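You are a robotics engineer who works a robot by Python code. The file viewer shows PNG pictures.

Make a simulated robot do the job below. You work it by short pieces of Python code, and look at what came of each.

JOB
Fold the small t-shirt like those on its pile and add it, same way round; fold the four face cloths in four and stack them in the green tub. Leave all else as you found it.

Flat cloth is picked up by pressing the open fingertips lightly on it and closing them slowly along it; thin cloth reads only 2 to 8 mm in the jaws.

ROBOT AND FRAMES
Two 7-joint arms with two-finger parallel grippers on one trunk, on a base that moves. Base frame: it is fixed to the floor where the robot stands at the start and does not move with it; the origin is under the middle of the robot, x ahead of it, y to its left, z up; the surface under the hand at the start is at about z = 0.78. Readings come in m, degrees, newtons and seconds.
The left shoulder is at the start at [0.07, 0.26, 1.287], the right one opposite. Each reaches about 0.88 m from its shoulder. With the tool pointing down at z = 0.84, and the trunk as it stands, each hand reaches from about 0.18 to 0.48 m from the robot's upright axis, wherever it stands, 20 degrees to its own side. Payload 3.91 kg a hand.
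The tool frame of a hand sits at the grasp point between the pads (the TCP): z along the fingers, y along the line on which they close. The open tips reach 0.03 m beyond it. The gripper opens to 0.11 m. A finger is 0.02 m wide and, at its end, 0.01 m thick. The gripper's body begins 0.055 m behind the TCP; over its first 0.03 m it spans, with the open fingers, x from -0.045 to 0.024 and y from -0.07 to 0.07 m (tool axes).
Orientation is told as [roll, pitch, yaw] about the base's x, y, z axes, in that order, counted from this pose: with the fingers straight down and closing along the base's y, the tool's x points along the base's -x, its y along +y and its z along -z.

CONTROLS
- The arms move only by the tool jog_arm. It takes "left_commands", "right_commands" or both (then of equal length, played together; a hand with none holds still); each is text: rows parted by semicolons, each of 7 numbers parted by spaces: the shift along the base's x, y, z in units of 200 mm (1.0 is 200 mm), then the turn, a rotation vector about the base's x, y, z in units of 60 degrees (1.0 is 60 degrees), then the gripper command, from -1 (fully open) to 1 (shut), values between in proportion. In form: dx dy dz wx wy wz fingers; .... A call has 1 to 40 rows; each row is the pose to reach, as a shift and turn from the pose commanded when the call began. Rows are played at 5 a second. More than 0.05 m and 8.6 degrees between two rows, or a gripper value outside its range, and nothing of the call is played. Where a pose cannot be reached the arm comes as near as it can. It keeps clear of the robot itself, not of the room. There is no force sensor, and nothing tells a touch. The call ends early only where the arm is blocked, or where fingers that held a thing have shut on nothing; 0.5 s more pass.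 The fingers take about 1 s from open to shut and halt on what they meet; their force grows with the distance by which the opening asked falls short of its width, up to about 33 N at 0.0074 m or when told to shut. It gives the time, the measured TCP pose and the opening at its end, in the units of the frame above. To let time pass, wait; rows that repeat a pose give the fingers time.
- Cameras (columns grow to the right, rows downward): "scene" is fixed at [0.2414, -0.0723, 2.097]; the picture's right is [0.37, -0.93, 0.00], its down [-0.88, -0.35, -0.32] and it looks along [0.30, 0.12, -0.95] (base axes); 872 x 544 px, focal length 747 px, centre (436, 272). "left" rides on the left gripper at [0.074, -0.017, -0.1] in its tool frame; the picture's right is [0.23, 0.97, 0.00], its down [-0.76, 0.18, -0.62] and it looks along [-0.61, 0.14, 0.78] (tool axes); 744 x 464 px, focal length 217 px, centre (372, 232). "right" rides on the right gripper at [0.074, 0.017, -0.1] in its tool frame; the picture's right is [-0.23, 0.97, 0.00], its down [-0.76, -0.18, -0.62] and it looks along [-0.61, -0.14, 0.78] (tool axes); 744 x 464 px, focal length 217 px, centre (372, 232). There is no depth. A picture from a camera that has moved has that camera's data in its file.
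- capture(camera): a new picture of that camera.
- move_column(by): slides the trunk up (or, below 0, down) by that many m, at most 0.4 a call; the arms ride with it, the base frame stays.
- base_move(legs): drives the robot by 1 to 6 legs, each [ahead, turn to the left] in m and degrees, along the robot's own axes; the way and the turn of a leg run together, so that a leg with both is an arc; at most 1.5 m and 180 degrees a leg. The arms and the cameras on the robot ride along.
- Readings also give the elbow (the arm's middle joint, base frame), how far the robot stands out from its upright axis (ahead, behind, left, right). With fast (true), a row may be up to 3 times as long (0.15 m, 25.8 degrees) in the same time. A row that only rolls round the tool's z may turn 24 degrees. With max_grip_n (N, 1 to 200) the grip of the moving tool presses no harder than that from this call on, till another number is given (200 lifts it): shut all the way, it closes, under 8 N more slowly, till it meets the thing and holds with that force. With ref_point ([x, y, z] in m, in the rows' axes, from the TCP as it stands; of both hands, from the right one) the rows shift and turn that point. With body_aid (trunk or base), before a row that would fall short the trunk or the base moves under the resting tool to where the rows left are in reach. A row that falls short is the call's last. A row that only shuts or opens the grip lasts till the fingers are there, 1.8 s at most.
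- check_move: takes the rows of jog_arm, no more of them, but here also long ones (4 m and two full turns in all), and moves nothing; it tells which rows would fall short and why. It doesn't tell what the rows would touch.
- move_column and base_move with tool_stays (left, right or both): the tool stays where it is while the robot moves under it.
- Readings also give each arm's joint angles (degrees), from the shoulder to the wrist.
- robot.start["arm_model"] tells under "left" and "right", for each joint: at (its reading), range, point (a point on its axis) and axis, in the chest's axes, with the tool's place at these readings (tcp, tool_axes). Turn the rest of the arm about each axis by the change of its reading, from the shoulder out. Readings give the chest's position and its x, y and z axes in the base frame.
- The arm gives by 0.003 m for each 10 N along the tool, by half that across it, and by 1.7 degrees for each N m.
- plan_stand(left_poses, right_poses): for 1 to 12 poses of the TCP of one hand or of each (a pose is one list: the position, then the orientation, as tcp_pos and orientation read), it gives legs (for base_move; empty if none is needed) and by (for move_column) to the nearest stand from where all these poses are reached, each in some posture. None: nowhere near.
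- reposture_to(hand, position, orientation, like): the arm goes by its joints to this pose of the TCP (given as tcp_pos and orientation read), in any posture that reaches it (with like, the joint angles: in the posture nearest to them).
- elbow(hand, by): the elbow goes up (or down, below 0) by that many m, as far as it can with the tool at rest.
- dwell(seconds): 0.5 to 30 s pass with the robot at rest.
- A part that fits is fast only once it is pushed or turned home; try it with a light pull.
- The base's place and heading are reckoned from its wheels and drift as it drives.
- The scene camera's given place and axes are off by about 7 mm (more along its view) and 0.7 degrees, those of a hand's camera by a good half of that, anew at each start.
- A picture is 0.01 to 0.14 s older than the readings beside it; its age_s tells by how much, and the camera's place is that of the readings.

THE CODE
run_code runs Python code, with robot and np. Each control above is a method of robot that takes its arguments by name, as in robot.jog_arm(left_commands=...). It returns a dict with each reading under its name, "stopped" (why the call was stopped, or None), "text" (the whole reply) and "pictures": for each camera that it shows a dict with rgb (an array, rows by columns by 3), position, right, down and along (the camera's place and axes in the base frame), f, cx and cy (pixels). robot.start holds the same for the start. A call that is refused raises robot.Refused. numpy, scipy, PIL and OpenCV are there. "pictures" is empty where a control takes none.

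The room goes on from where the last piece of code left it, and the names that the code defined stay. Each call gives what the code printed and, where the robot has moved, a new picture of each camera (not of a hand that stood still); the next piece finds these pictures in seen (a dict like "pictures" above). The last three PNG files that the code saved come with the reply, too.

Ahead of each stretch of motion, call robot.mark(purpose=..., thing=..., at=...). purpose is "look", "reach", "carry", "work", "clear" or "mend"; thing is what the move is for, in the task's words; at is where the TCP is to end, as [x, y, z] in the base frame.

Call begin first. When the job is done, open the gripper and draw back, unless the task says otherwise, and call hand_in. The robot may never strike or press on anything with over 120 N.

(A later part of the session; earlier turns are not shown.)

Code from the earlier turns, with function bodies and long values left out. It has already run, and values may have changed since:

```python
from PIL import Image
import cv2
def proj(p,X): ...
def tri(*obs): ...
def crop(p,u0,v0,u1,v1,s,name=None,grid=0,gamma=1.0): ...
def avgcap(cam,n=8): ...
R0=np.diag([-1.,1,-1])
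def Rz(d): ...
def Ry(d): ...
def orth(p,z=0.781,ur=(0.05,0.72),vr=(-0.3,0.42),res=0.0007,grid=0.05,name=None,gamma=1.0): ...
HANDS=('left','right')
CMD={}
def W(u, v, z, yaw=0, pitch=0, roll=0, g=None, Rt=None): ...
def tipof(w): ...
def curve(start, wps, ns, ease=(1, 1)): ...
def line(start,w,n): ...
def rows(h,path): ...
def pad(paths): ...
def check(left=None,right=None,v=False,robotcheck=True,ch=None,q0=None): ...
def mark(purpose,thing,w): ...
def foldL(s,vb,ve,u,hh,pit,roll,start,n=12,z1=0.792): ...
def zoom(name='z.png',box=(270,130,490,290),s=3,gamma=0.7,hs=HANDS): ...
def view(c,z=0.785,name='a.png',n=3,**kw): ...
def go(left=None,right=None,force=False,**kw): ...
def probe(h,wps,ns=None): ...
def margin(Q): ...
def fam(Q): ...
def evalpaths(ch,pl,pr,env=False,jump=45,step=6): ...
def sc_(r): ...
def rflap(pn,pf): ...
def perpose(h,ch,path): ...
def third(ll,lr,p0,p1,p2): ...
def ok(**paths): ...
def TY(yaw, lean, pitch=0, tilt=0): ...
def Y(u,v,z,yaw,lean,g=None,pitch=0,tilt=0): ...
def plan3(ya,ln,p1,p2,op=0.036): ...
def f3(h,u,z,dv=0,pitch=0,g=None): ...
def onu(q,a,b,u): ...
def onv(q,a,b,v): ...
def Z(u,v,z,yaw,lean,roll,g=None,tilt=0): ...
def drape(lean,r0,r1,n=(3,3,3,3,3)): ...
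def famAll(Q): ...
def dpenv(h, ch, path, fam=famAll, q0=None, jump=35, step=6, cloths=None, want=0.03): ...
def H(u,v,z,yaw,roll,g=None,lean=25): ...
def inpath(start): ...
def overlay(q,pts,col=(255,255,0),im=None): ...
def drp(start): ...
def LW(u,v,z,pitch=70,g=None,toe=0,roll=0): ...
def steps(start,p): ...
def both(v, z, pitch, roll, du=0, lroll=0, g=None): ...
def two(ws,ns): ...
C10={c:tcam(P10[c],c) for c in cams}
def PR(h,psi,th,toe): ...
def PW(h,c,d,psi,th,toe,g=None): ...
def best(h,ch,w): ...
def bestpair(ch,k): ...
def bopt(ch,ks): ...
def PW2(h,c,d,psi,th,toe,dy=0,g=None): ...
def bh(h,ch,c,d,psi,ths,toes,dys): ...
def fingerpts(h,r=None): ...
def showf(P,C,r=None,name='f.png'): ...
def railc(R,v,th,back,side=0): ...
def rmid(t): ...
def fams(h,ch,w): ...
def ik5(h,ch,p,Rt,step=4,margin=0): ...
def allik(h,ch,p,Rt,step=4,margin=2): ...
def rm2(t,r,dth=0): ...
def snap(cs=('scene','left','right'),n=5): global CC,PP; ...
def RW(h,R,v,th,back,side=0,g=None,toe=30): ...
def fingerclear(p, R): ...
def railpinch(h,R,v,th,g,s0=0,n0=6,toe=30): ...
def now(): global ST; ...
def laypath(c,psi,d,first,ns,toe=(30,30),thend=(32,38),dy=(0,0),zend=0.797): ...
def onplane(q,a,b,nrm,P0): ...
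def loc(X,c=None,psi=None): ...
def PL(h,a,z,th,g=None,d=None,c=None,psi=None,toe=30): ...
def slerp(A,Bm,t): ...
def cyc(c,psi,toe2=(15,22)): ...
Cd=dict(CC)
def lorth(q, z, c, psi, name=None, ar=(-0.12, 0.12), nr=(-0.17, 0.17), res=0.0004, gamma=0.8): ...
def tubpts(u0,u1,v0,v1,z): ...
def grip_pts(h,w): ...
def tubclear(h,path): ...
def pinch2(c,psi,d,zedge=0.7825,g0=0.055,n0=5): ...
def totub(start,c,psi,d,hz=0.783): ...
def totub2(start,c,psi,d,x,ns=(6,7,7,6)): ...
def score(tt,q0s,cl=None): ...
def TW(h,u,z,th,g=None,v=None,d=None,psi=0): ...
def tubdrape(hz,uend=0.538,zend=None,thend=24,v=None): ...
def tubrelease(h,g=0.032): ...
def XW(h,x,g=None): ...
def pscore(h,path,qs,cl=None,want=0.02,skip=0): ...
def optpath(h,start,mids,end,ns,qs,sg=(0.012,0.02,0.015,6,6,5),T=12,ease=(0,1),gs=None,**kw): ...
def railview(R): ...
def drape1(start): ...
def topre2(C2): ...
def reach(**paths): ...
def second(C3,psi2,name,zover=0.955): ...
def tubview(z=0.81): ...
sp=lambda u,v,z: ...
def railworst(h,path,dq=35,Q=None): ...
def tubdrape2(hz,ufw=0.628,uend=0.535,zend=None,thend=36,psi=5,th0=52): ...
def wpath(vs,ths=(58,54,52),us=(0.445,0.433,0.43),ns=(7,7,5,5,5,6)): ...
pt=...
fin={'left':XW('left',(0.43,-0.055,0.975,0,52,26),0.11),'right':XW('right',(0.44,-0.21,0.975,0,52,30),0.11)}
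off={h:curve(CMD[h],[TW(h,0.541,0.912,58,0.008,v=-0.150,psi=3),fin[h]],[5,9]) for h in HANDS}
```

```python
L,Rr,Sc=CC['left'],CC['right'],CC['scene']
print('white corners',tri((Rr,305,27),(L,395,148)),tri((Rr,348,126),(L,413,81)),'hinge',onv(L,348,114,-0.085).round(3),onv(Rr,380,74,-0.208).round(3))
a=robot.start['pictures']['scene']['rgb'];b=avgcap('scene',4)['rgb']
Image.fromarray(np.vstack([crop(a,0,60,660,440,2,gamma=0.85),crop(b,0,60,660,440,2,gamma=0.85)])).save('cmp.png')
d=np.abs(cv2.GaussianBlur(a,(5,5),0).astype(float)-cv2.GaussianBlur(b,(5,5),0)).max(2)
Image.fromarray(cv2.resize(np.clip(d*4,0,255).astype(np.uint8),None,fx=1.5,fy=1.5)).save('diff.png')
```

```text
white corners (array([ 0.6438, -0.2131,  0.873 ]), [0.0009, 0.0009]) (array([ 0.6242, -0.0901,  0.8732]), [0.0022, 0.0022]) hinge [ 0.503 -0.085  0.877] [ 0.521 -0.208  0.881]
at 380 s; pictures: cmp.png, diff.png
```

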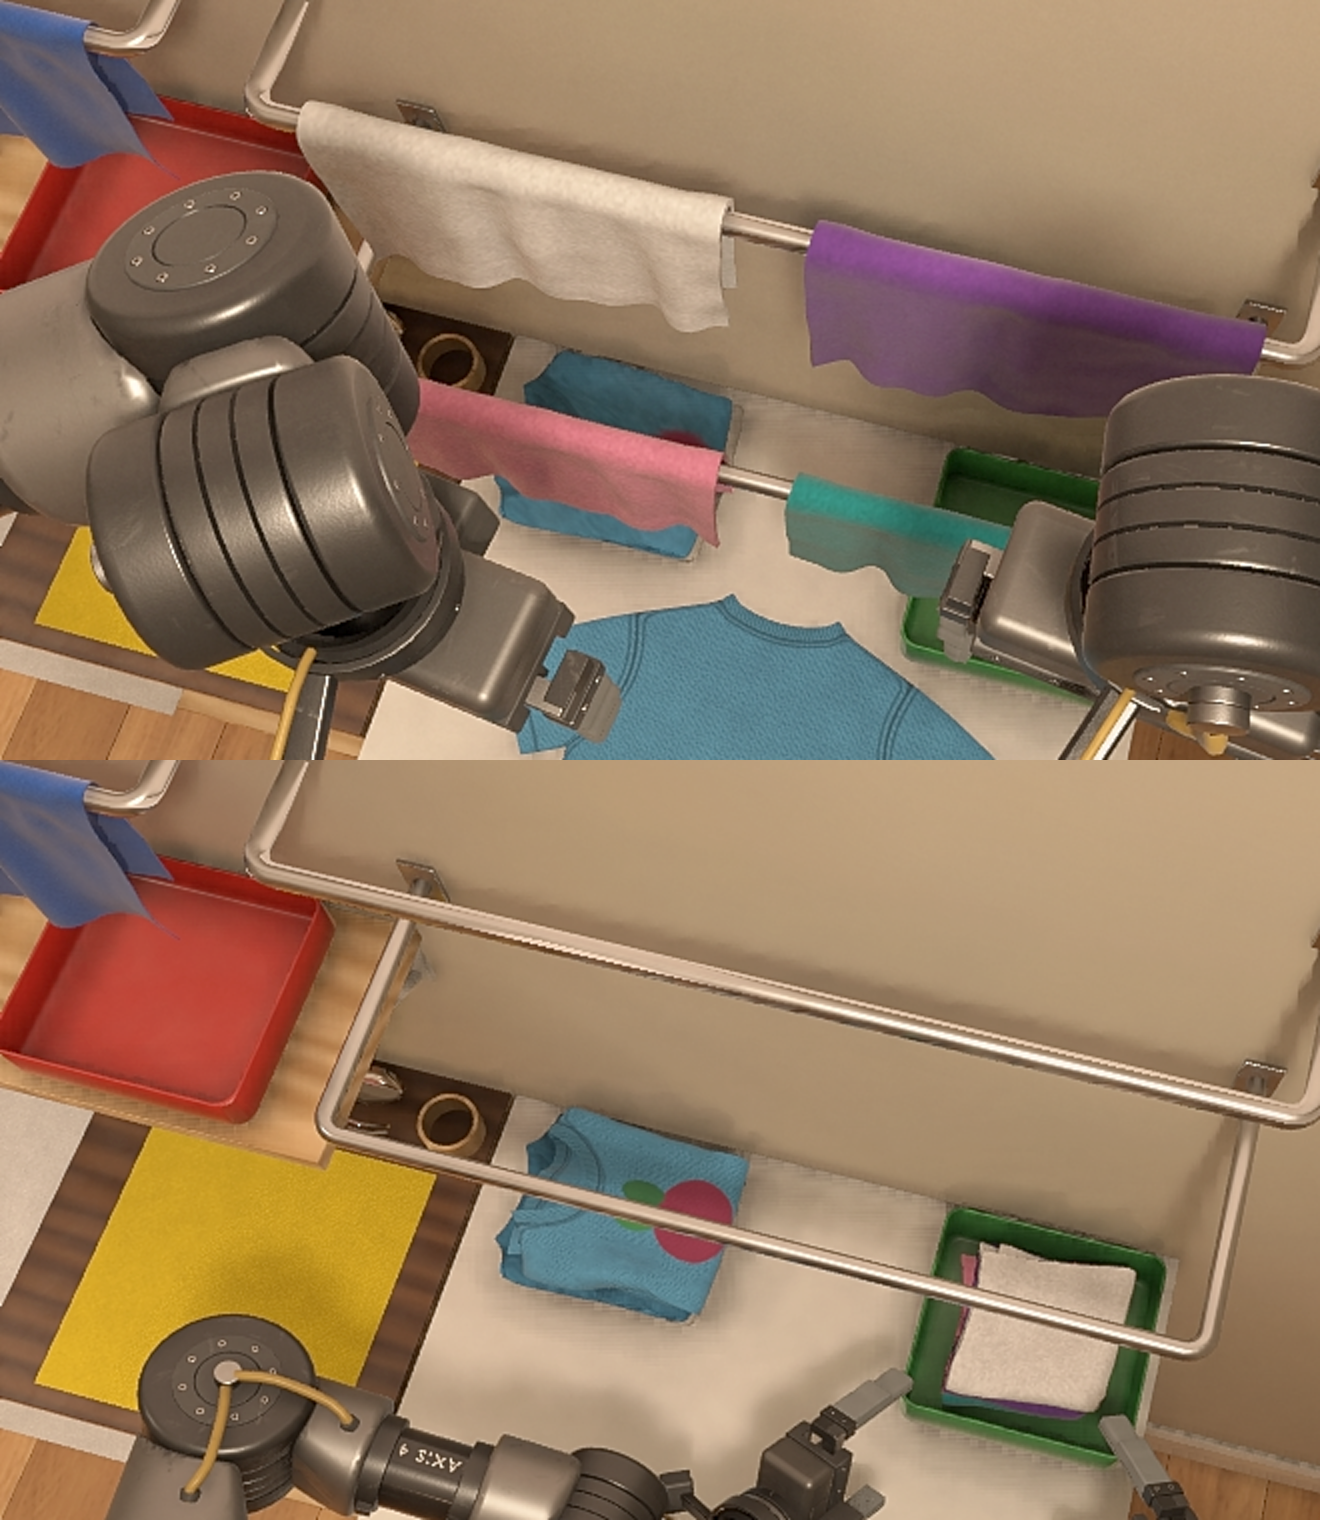

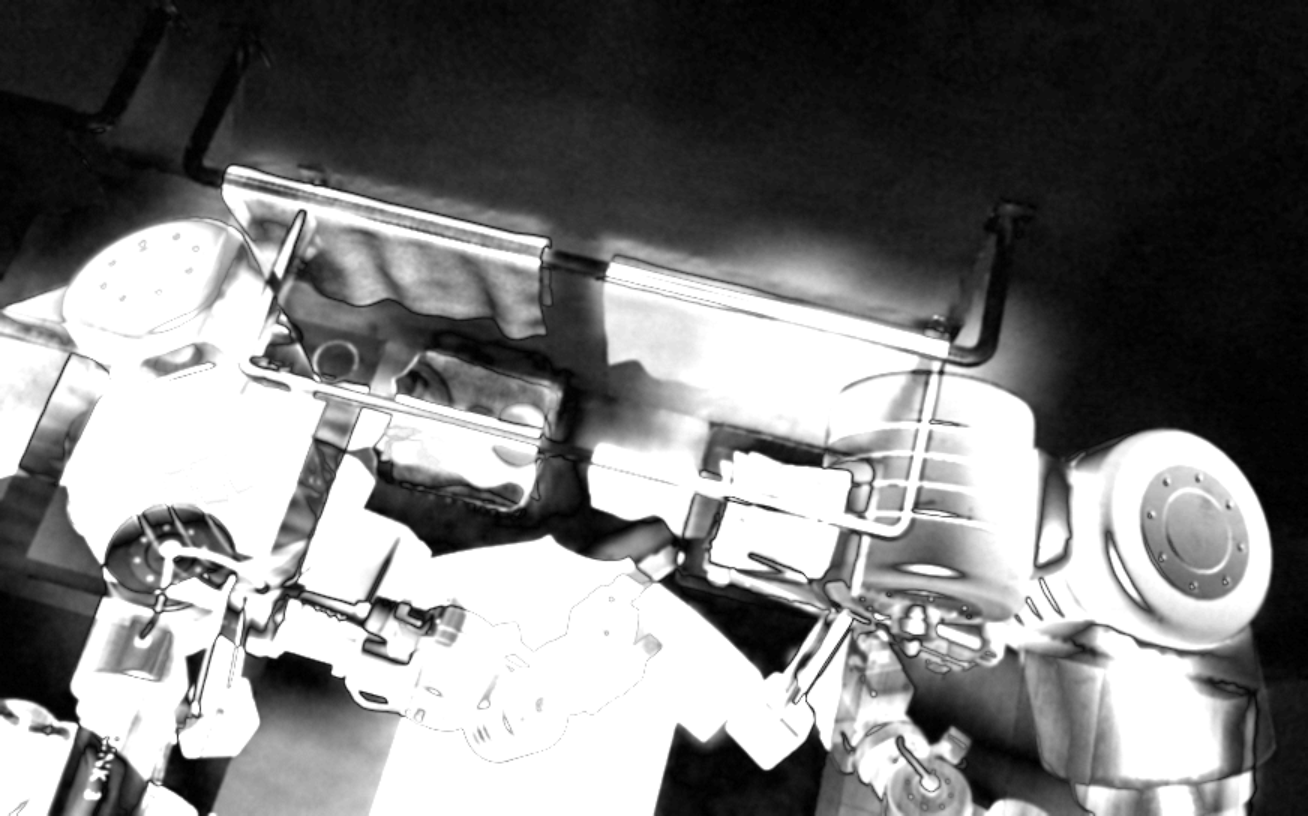

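```python
def boxpts(z,u0=0.51,u1=0.675,v0=0.14,v1=0.335): return tubpts(u0,u1,v0,v1,z)
ims=[]
for q,b in ((C10['left'],(280,45,400,215)),(C10['right'],(270,0,390,170))):
    im=crop(q,*b,6,gamma=0.7)
    for z,col in ((0.78,(255,255,255)),(0.815,(255,255,0)),(0.845,(255,0,0))):
        P=proj(q,np.array([(0.51,0.14,z),(0.675,0.14,z),(0.675,0.335,z),(0.51,0.335,z)]))
        cv2.polylines(im,[((P-[b[0],b[1]]+0.5)*6).astype(np.int32)],True,col,1,cv2.LINE_AA)
    ims.append(im)
Image.fromarray(np.hstack(ims)).save('sh.png')
q=Cd['left'];im=crop(q,530,0,744,210,5,gamma=0.7)
for z,col in ((0.78,(255,255,255)),(0.815,(255,255,0)),(0.845,(255,0,0))):
    P=proj(q,np.array([(0.51,0.14,z),(0.675,0.14,z),(0.675,0.335,z),(0.51,0.335,z)]));cv2.polylines(im,[((P-[530,0]+0.5)*5).astype(np.int32)],True,col,1,cv2.LINE_AA)
Image.fromarray(im).save('sh2.png')
```

```text
at 380 s; pictures: sh.png, sh2.png
```

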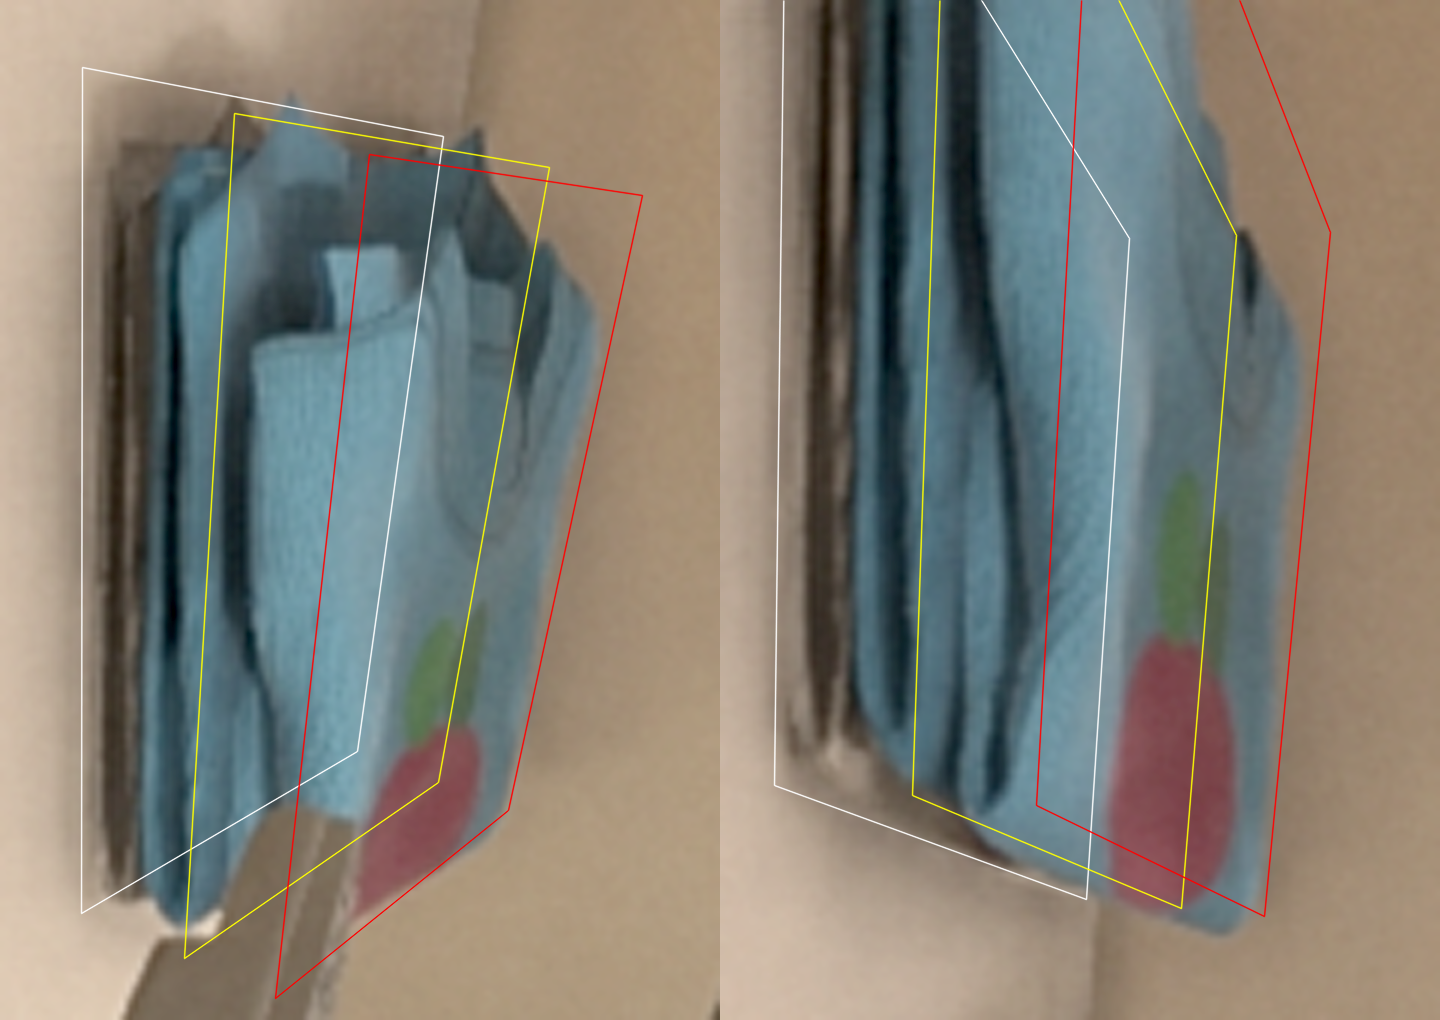

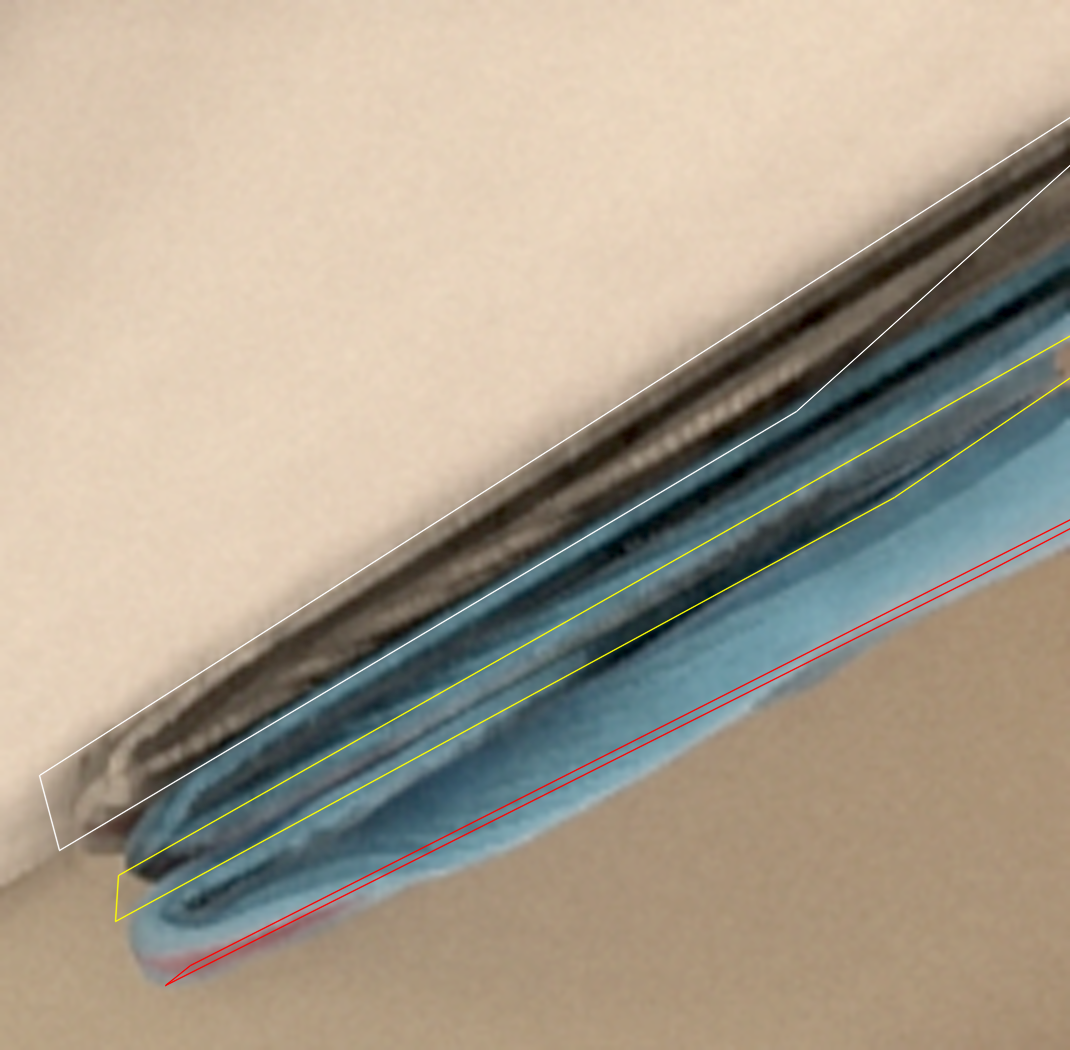

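```python
res={}
for yaw,nm in ((0,'cam below'),(-180,'cam above')):
    def PT(u,z,lean,g=None,t=1,v=0.24): return W(u,v,z,g=g,Rt=Rz(-8)@Ry(-lean)@Rz(-90+(yaw+90)*t)@R0)
    pa=curve(CMD['left'],[W(0.48,0.12,0.955,Rt=slerp(CMD['left'][1],PT(0,0,52)[1],0.55),g=0.08),PT(0.556,0.885,52,0.065),PT(0.562,0.831,52)],[8,8,7])
    pb=curve(pa[-1],[PT(0.558,0.88,52),PT(0.43,0.955,52,0.11)],[5,8])
    print(nm);Q=check(pa+pb,None);res[nm]=(pa,pb)
    X=grip_pts('left',pa[-1]);print(X[:136,2].min(),X[136:,2].min(),X[136:][X[136:,0]>0.495][:,2].min())
    if Q['left'] is not None: print(railworst('left',pa+pb,Q=Q['left']).min(),np.abs(np.diff(Q['left'],axis=0)).max())
```

```text
cam below
left 36 rows, step 0.029 7.9 margin 19 env (0.049, 'table', 'cam', 22) end [  74.   55. -111.  125.   -8.  -61.  104.]
arms (0.148, 'finger', 'finger', 0)
every row is in reach
0.8223318817103261 0.8223318817103261 0.8223318817103261
0.103 6.0
cam above
left 36 rows, step 0.029 8.8 margin 19 env (0.072, 'shelf', 'body', 15) end [  84.   52. -125.  125.   -2.  -61.  -72.]
arms (0.148, 'finger', 'finger', 0)
every row is in reach
0.822331881710326 0.822331881710326 0.822331881710326
0.078 10.0
at 380 s; pictures: scene
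```

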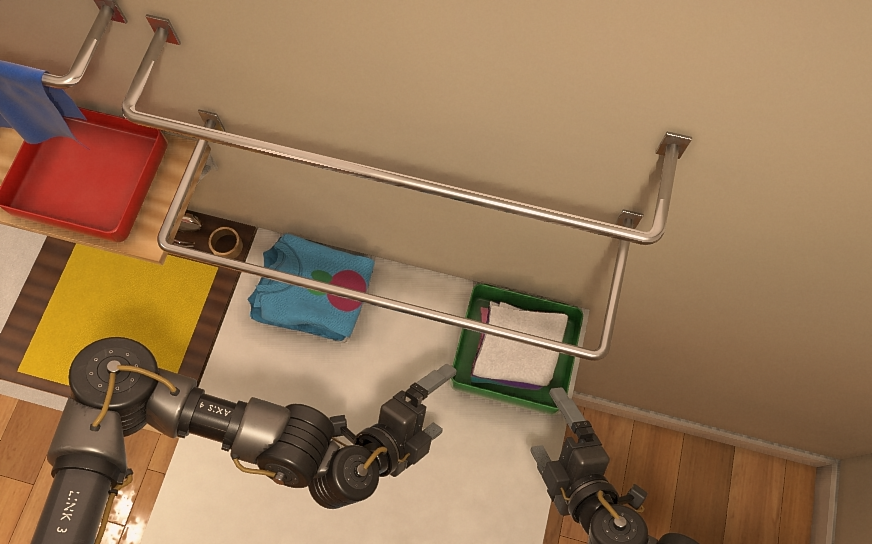

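```python
snap()
from PIL import Image
Image.fromarray(np.asarray(PP['scene']['rgb']).astype('uint8')).resize((1744,1088),Image.LANCZOS).save('sc.png')
lorth(CC['scene'],0.82,(0.59,0.24),0,'ts.png',ar=(-0.14,0.14),nr=(-0.16,0.16),res=0.0004)
Image.fromarray(np.asarray(PP['left']['rgb']).astype('uint8')).resize((1488,928),Image.LANCZOS).save('lf.png')
pa,pb=res['cam below']
print(len(pa),len(pb),pa[-1],pb[-1])
```

```text
23 13 (array([0.5386, 0.2433, 0.8495]), array([[-0.6097,  0.1392,  0.7803],
       [ 0.0857,  0.9903, -0.1097],
       [-0.788 ,  0.    , -0.6157]]), 0.065) (array([0.4066, 0.2433, 0.9735]), array([[-0.6097,  0.1392,  0.7803],
       [ 0.0857,  0.9903, -0.1097],
       [-0.788 ,  0.    , -0.6157]]), 0.11)
at 380 s; pictures: sc.png, ts.png, lf.png
```

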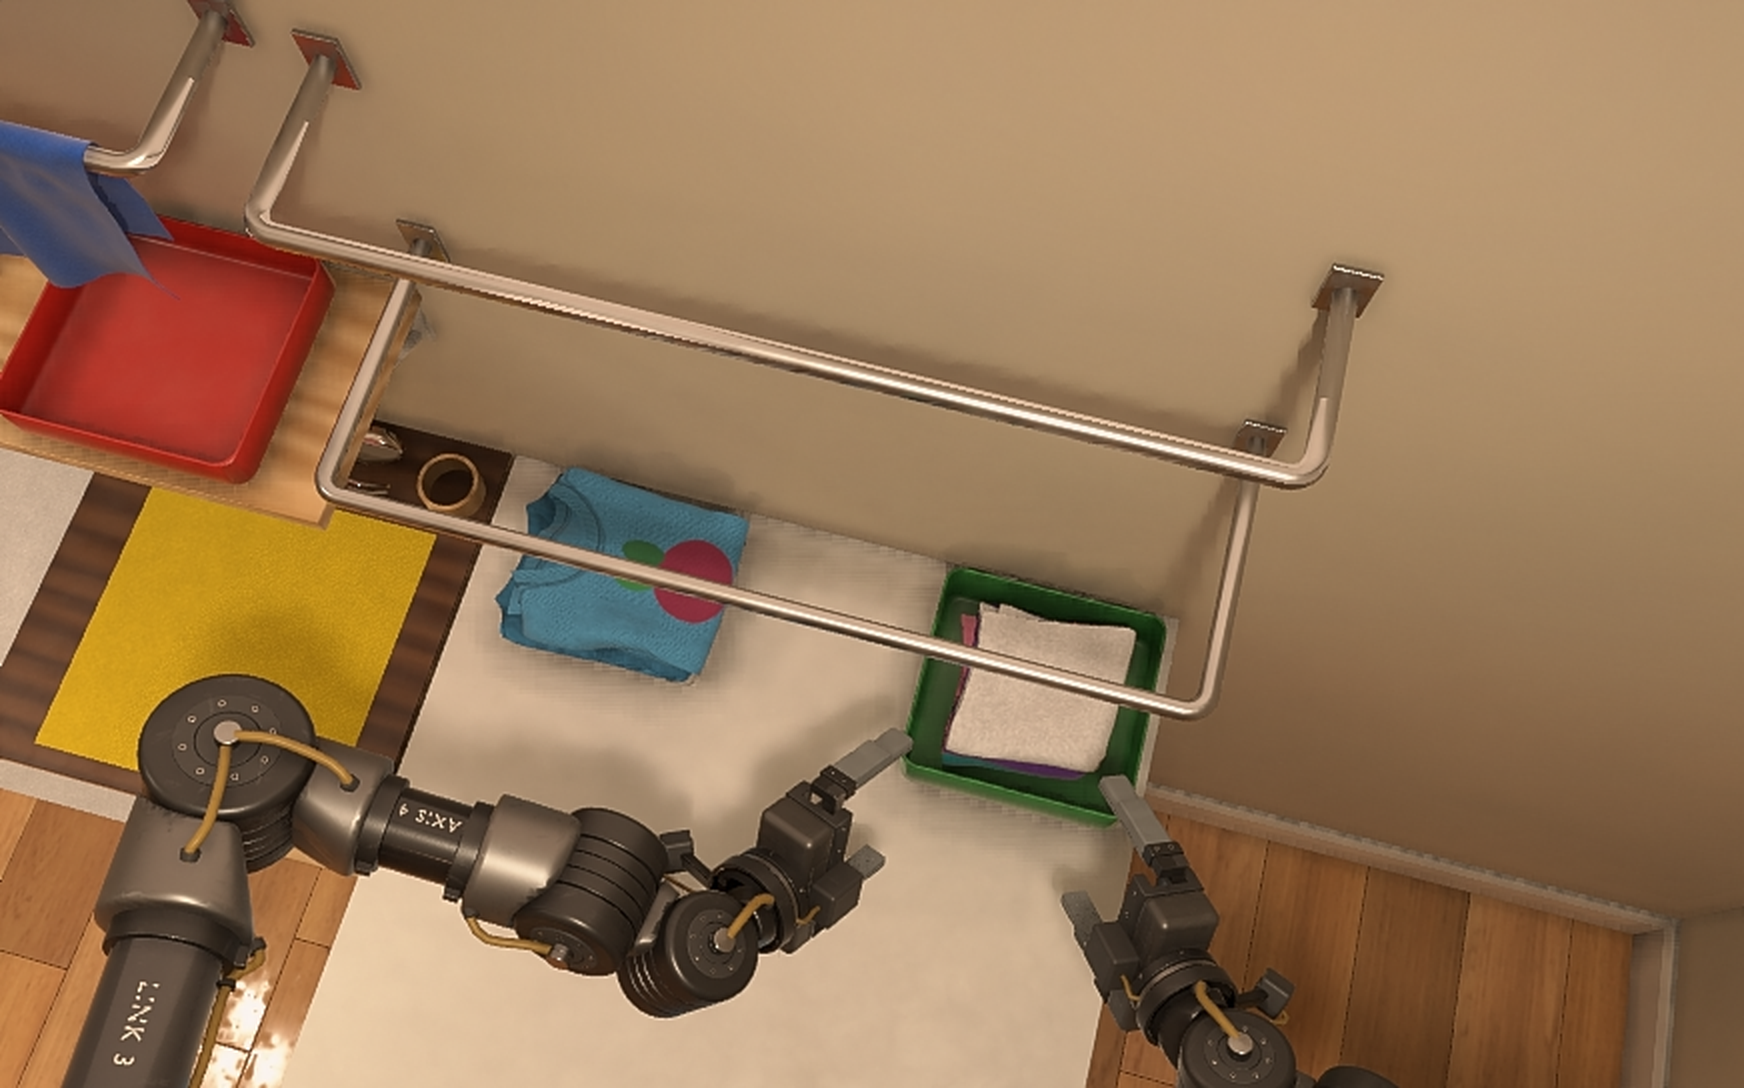

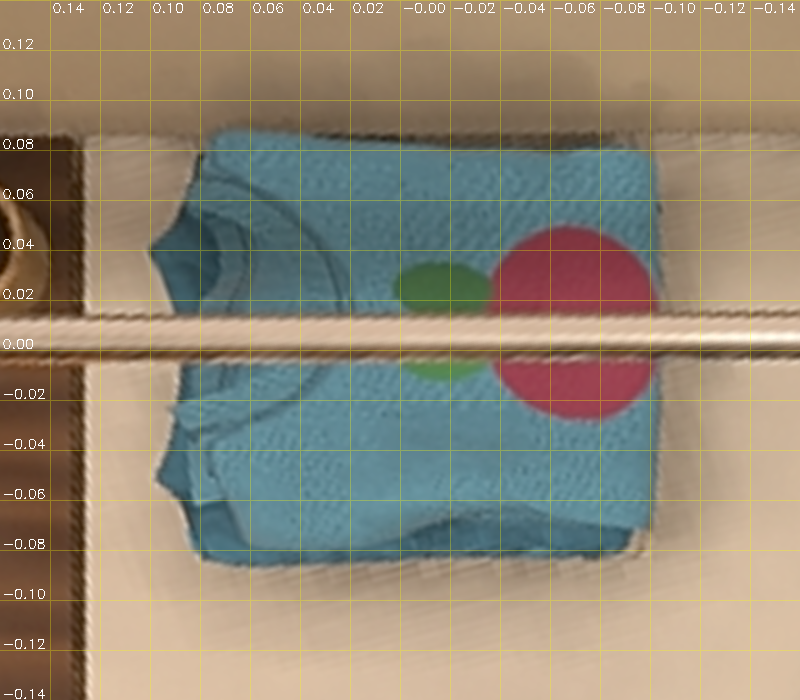

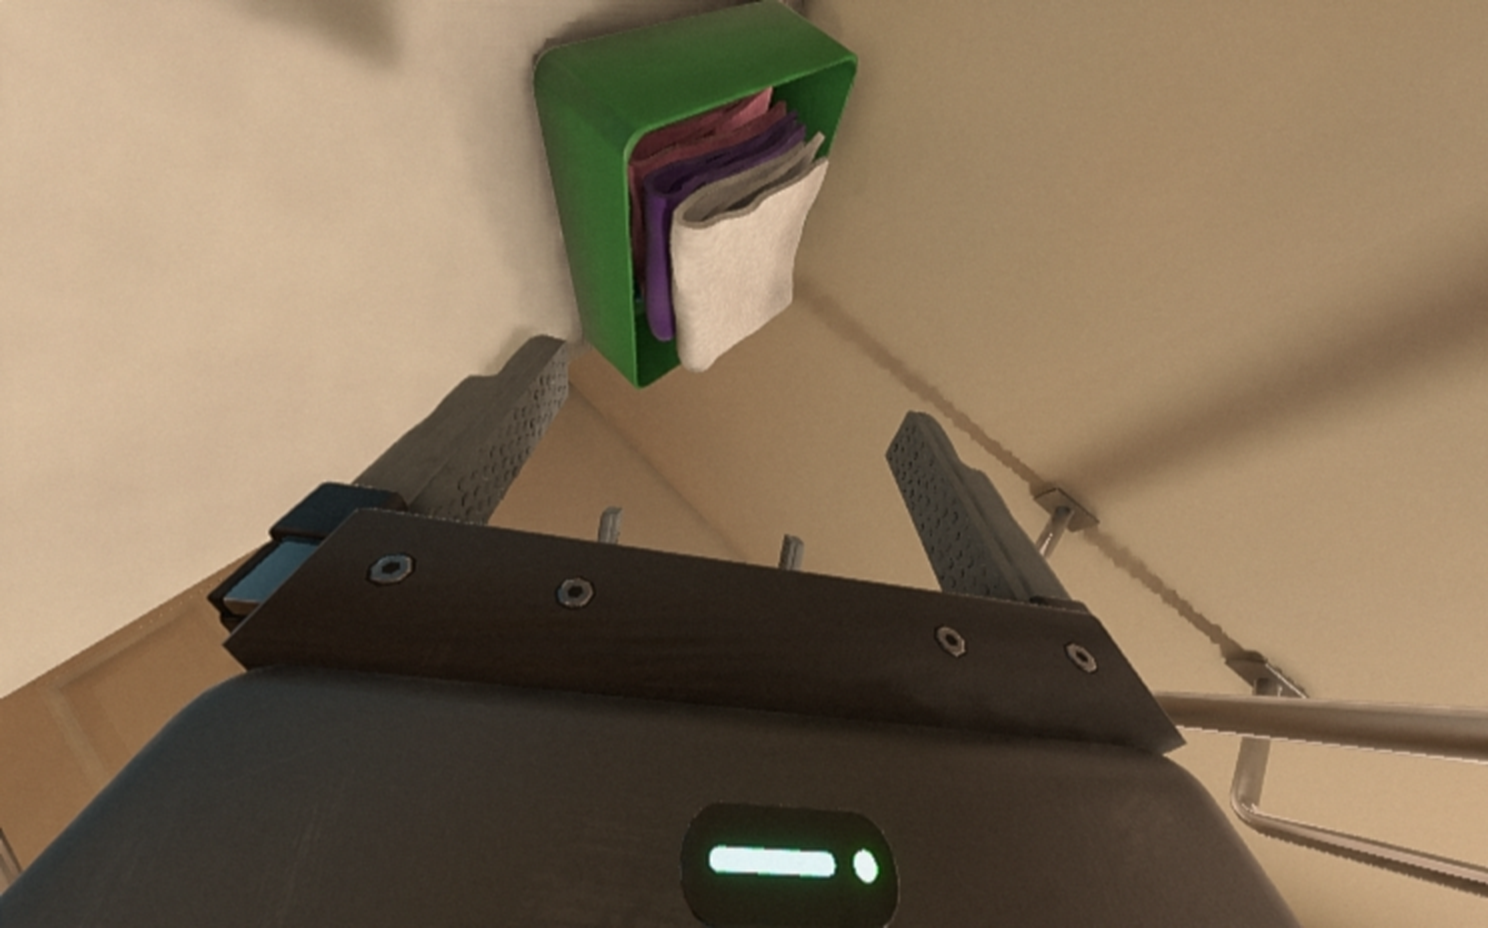

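```python
mark('work','small t-shirt',pa[-1]); r=go(pa,None)
mark('clear','small t-shirt',pb[-1]); r=go(pb,None)
snap()
Image.fromarray(np.asarray(PP['scene']['rgb']).astype('uint8')).resize((1744,1088),Image.LANCZOS).save('sc.png')
lorth(CC['scene'],0.82,(0.59,0.24),0,'ts.png',ar=(-0.14,0.14),nr=(-0.16,0.16),res=0.0004)
Image.fromarray(np.asarray(PP['left']['rgb']).astype('uint8')).resize((1488,928),Image.LANCZOS).save('lf.png')
```

```text
left tip [0.5621 0.2403 0.8372] err mm [-0.   0.4  6. ] deg [-0.2 -0.4 -0.3] gap 0.065 [53.5, 40.0, -89.7, 84.1, -2.2, -37.5, 86.3]
t 384.6 chest z 1.3003
left tip [0.43   0.2403 0.955 ] err mm [-0.   0.3 -0.1] deg [ 0.1 -0.1 -0.1] gap 0.11 [55.6, 56.6, -85.0, 125.2, -17.4, -61.5, 98.4]
t 387.6 chest z 1.3001
at 388 s; pictures: scene, left, sc.png, ts.png, lf.png
```

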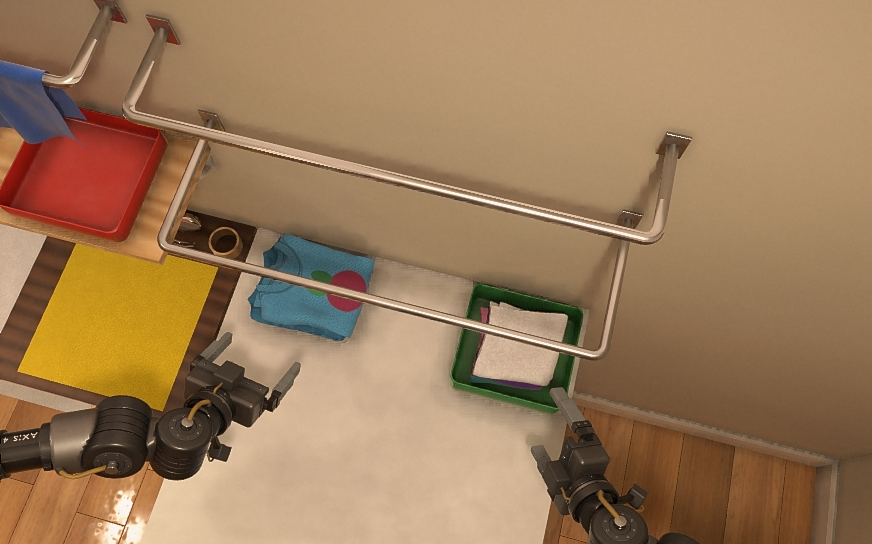

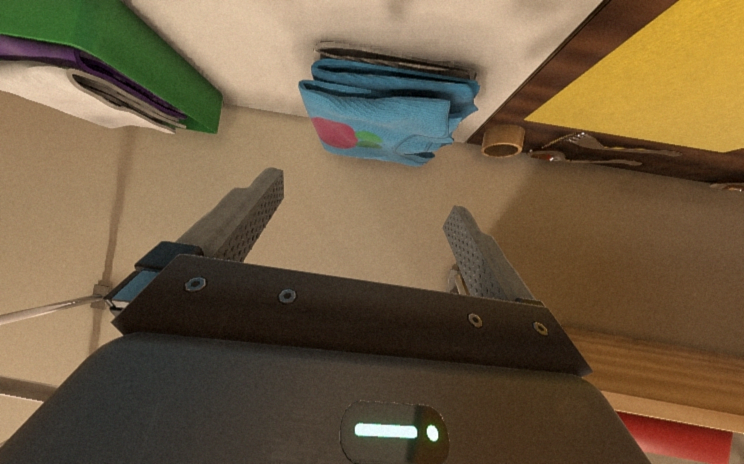

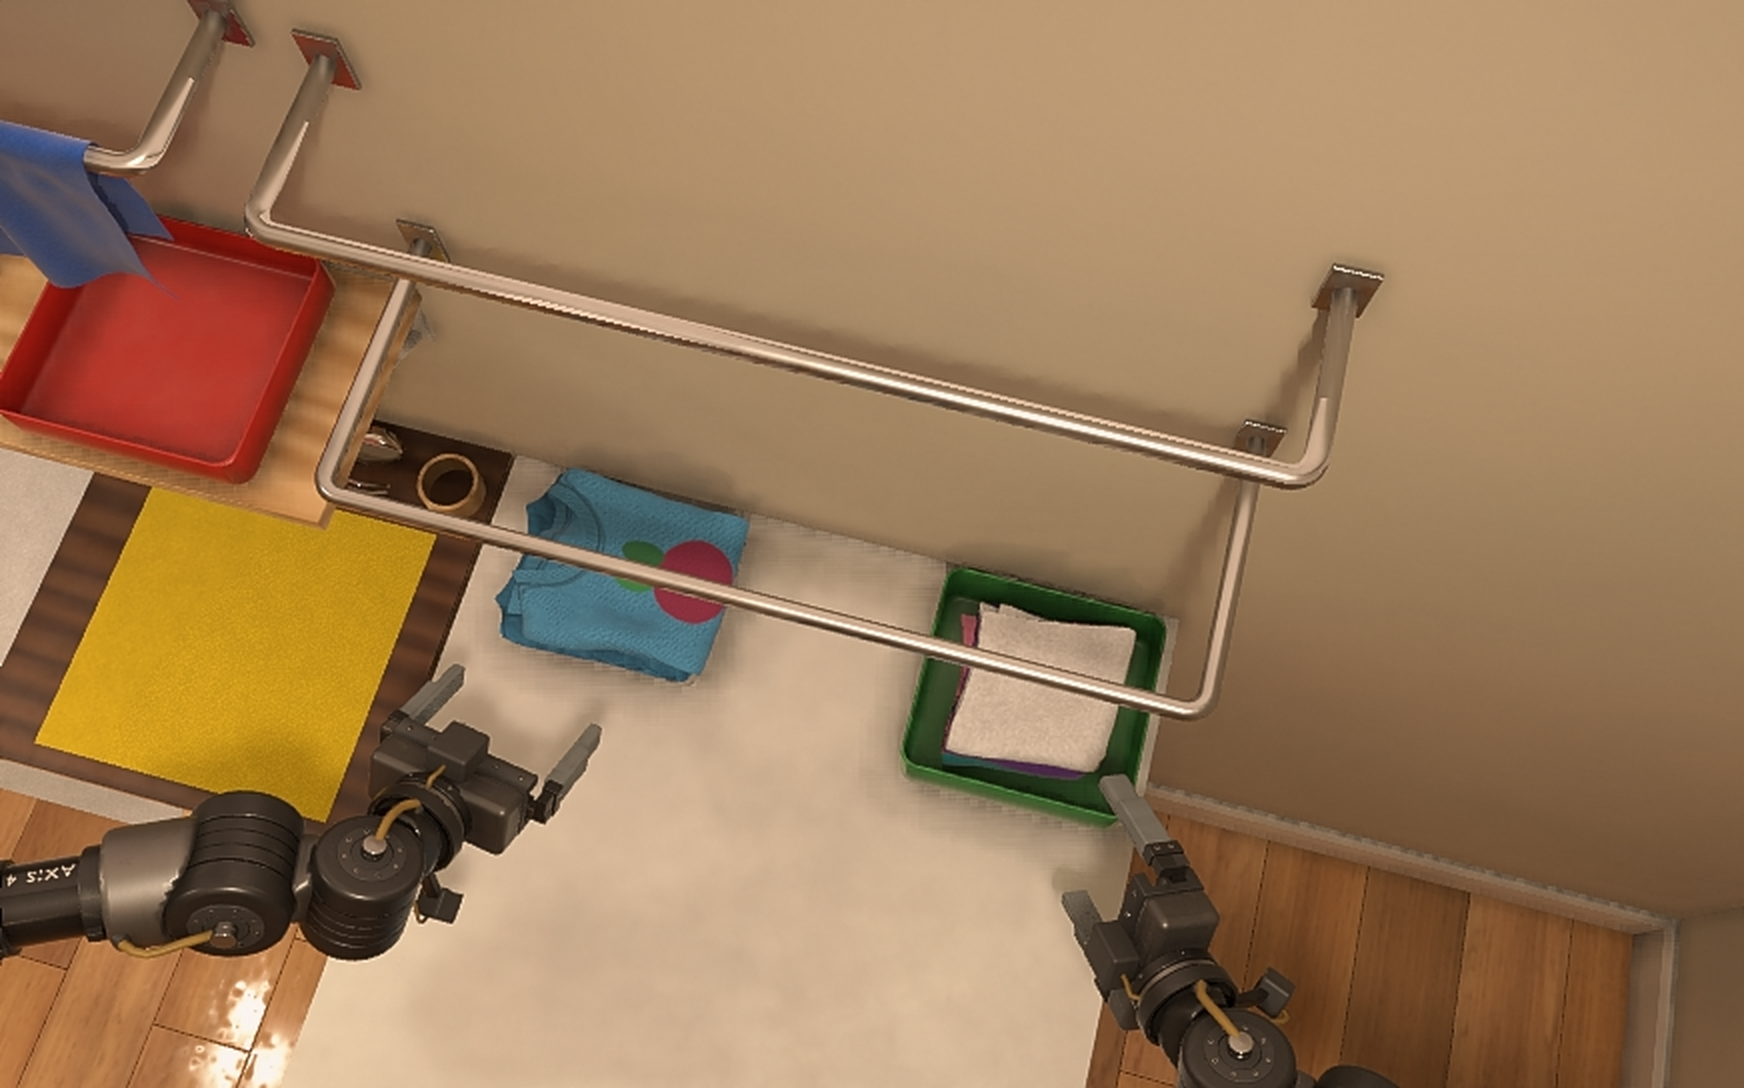

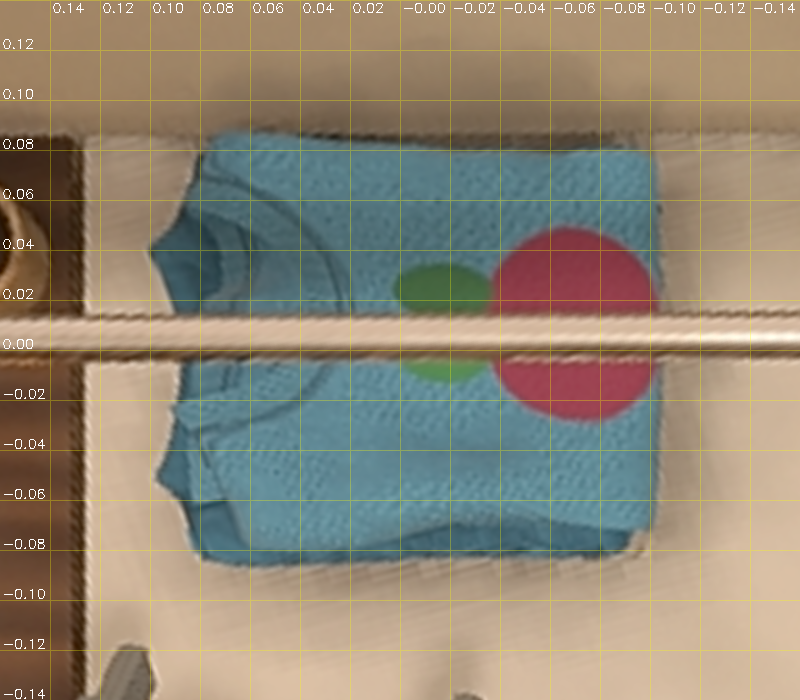

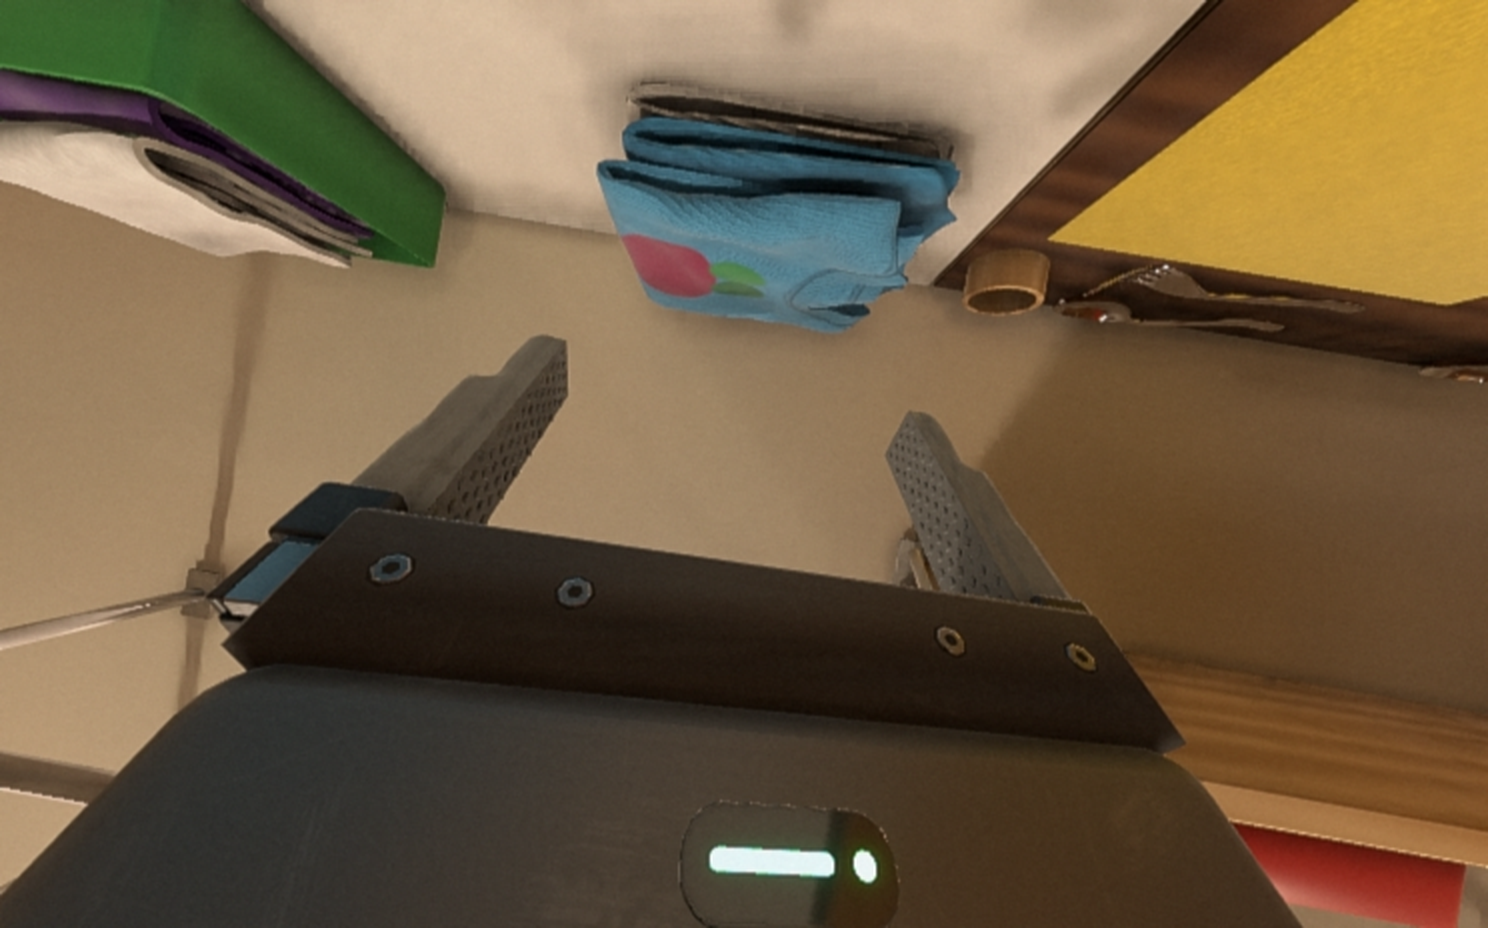

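Request:
hand_in()

```text
Handed in.
```

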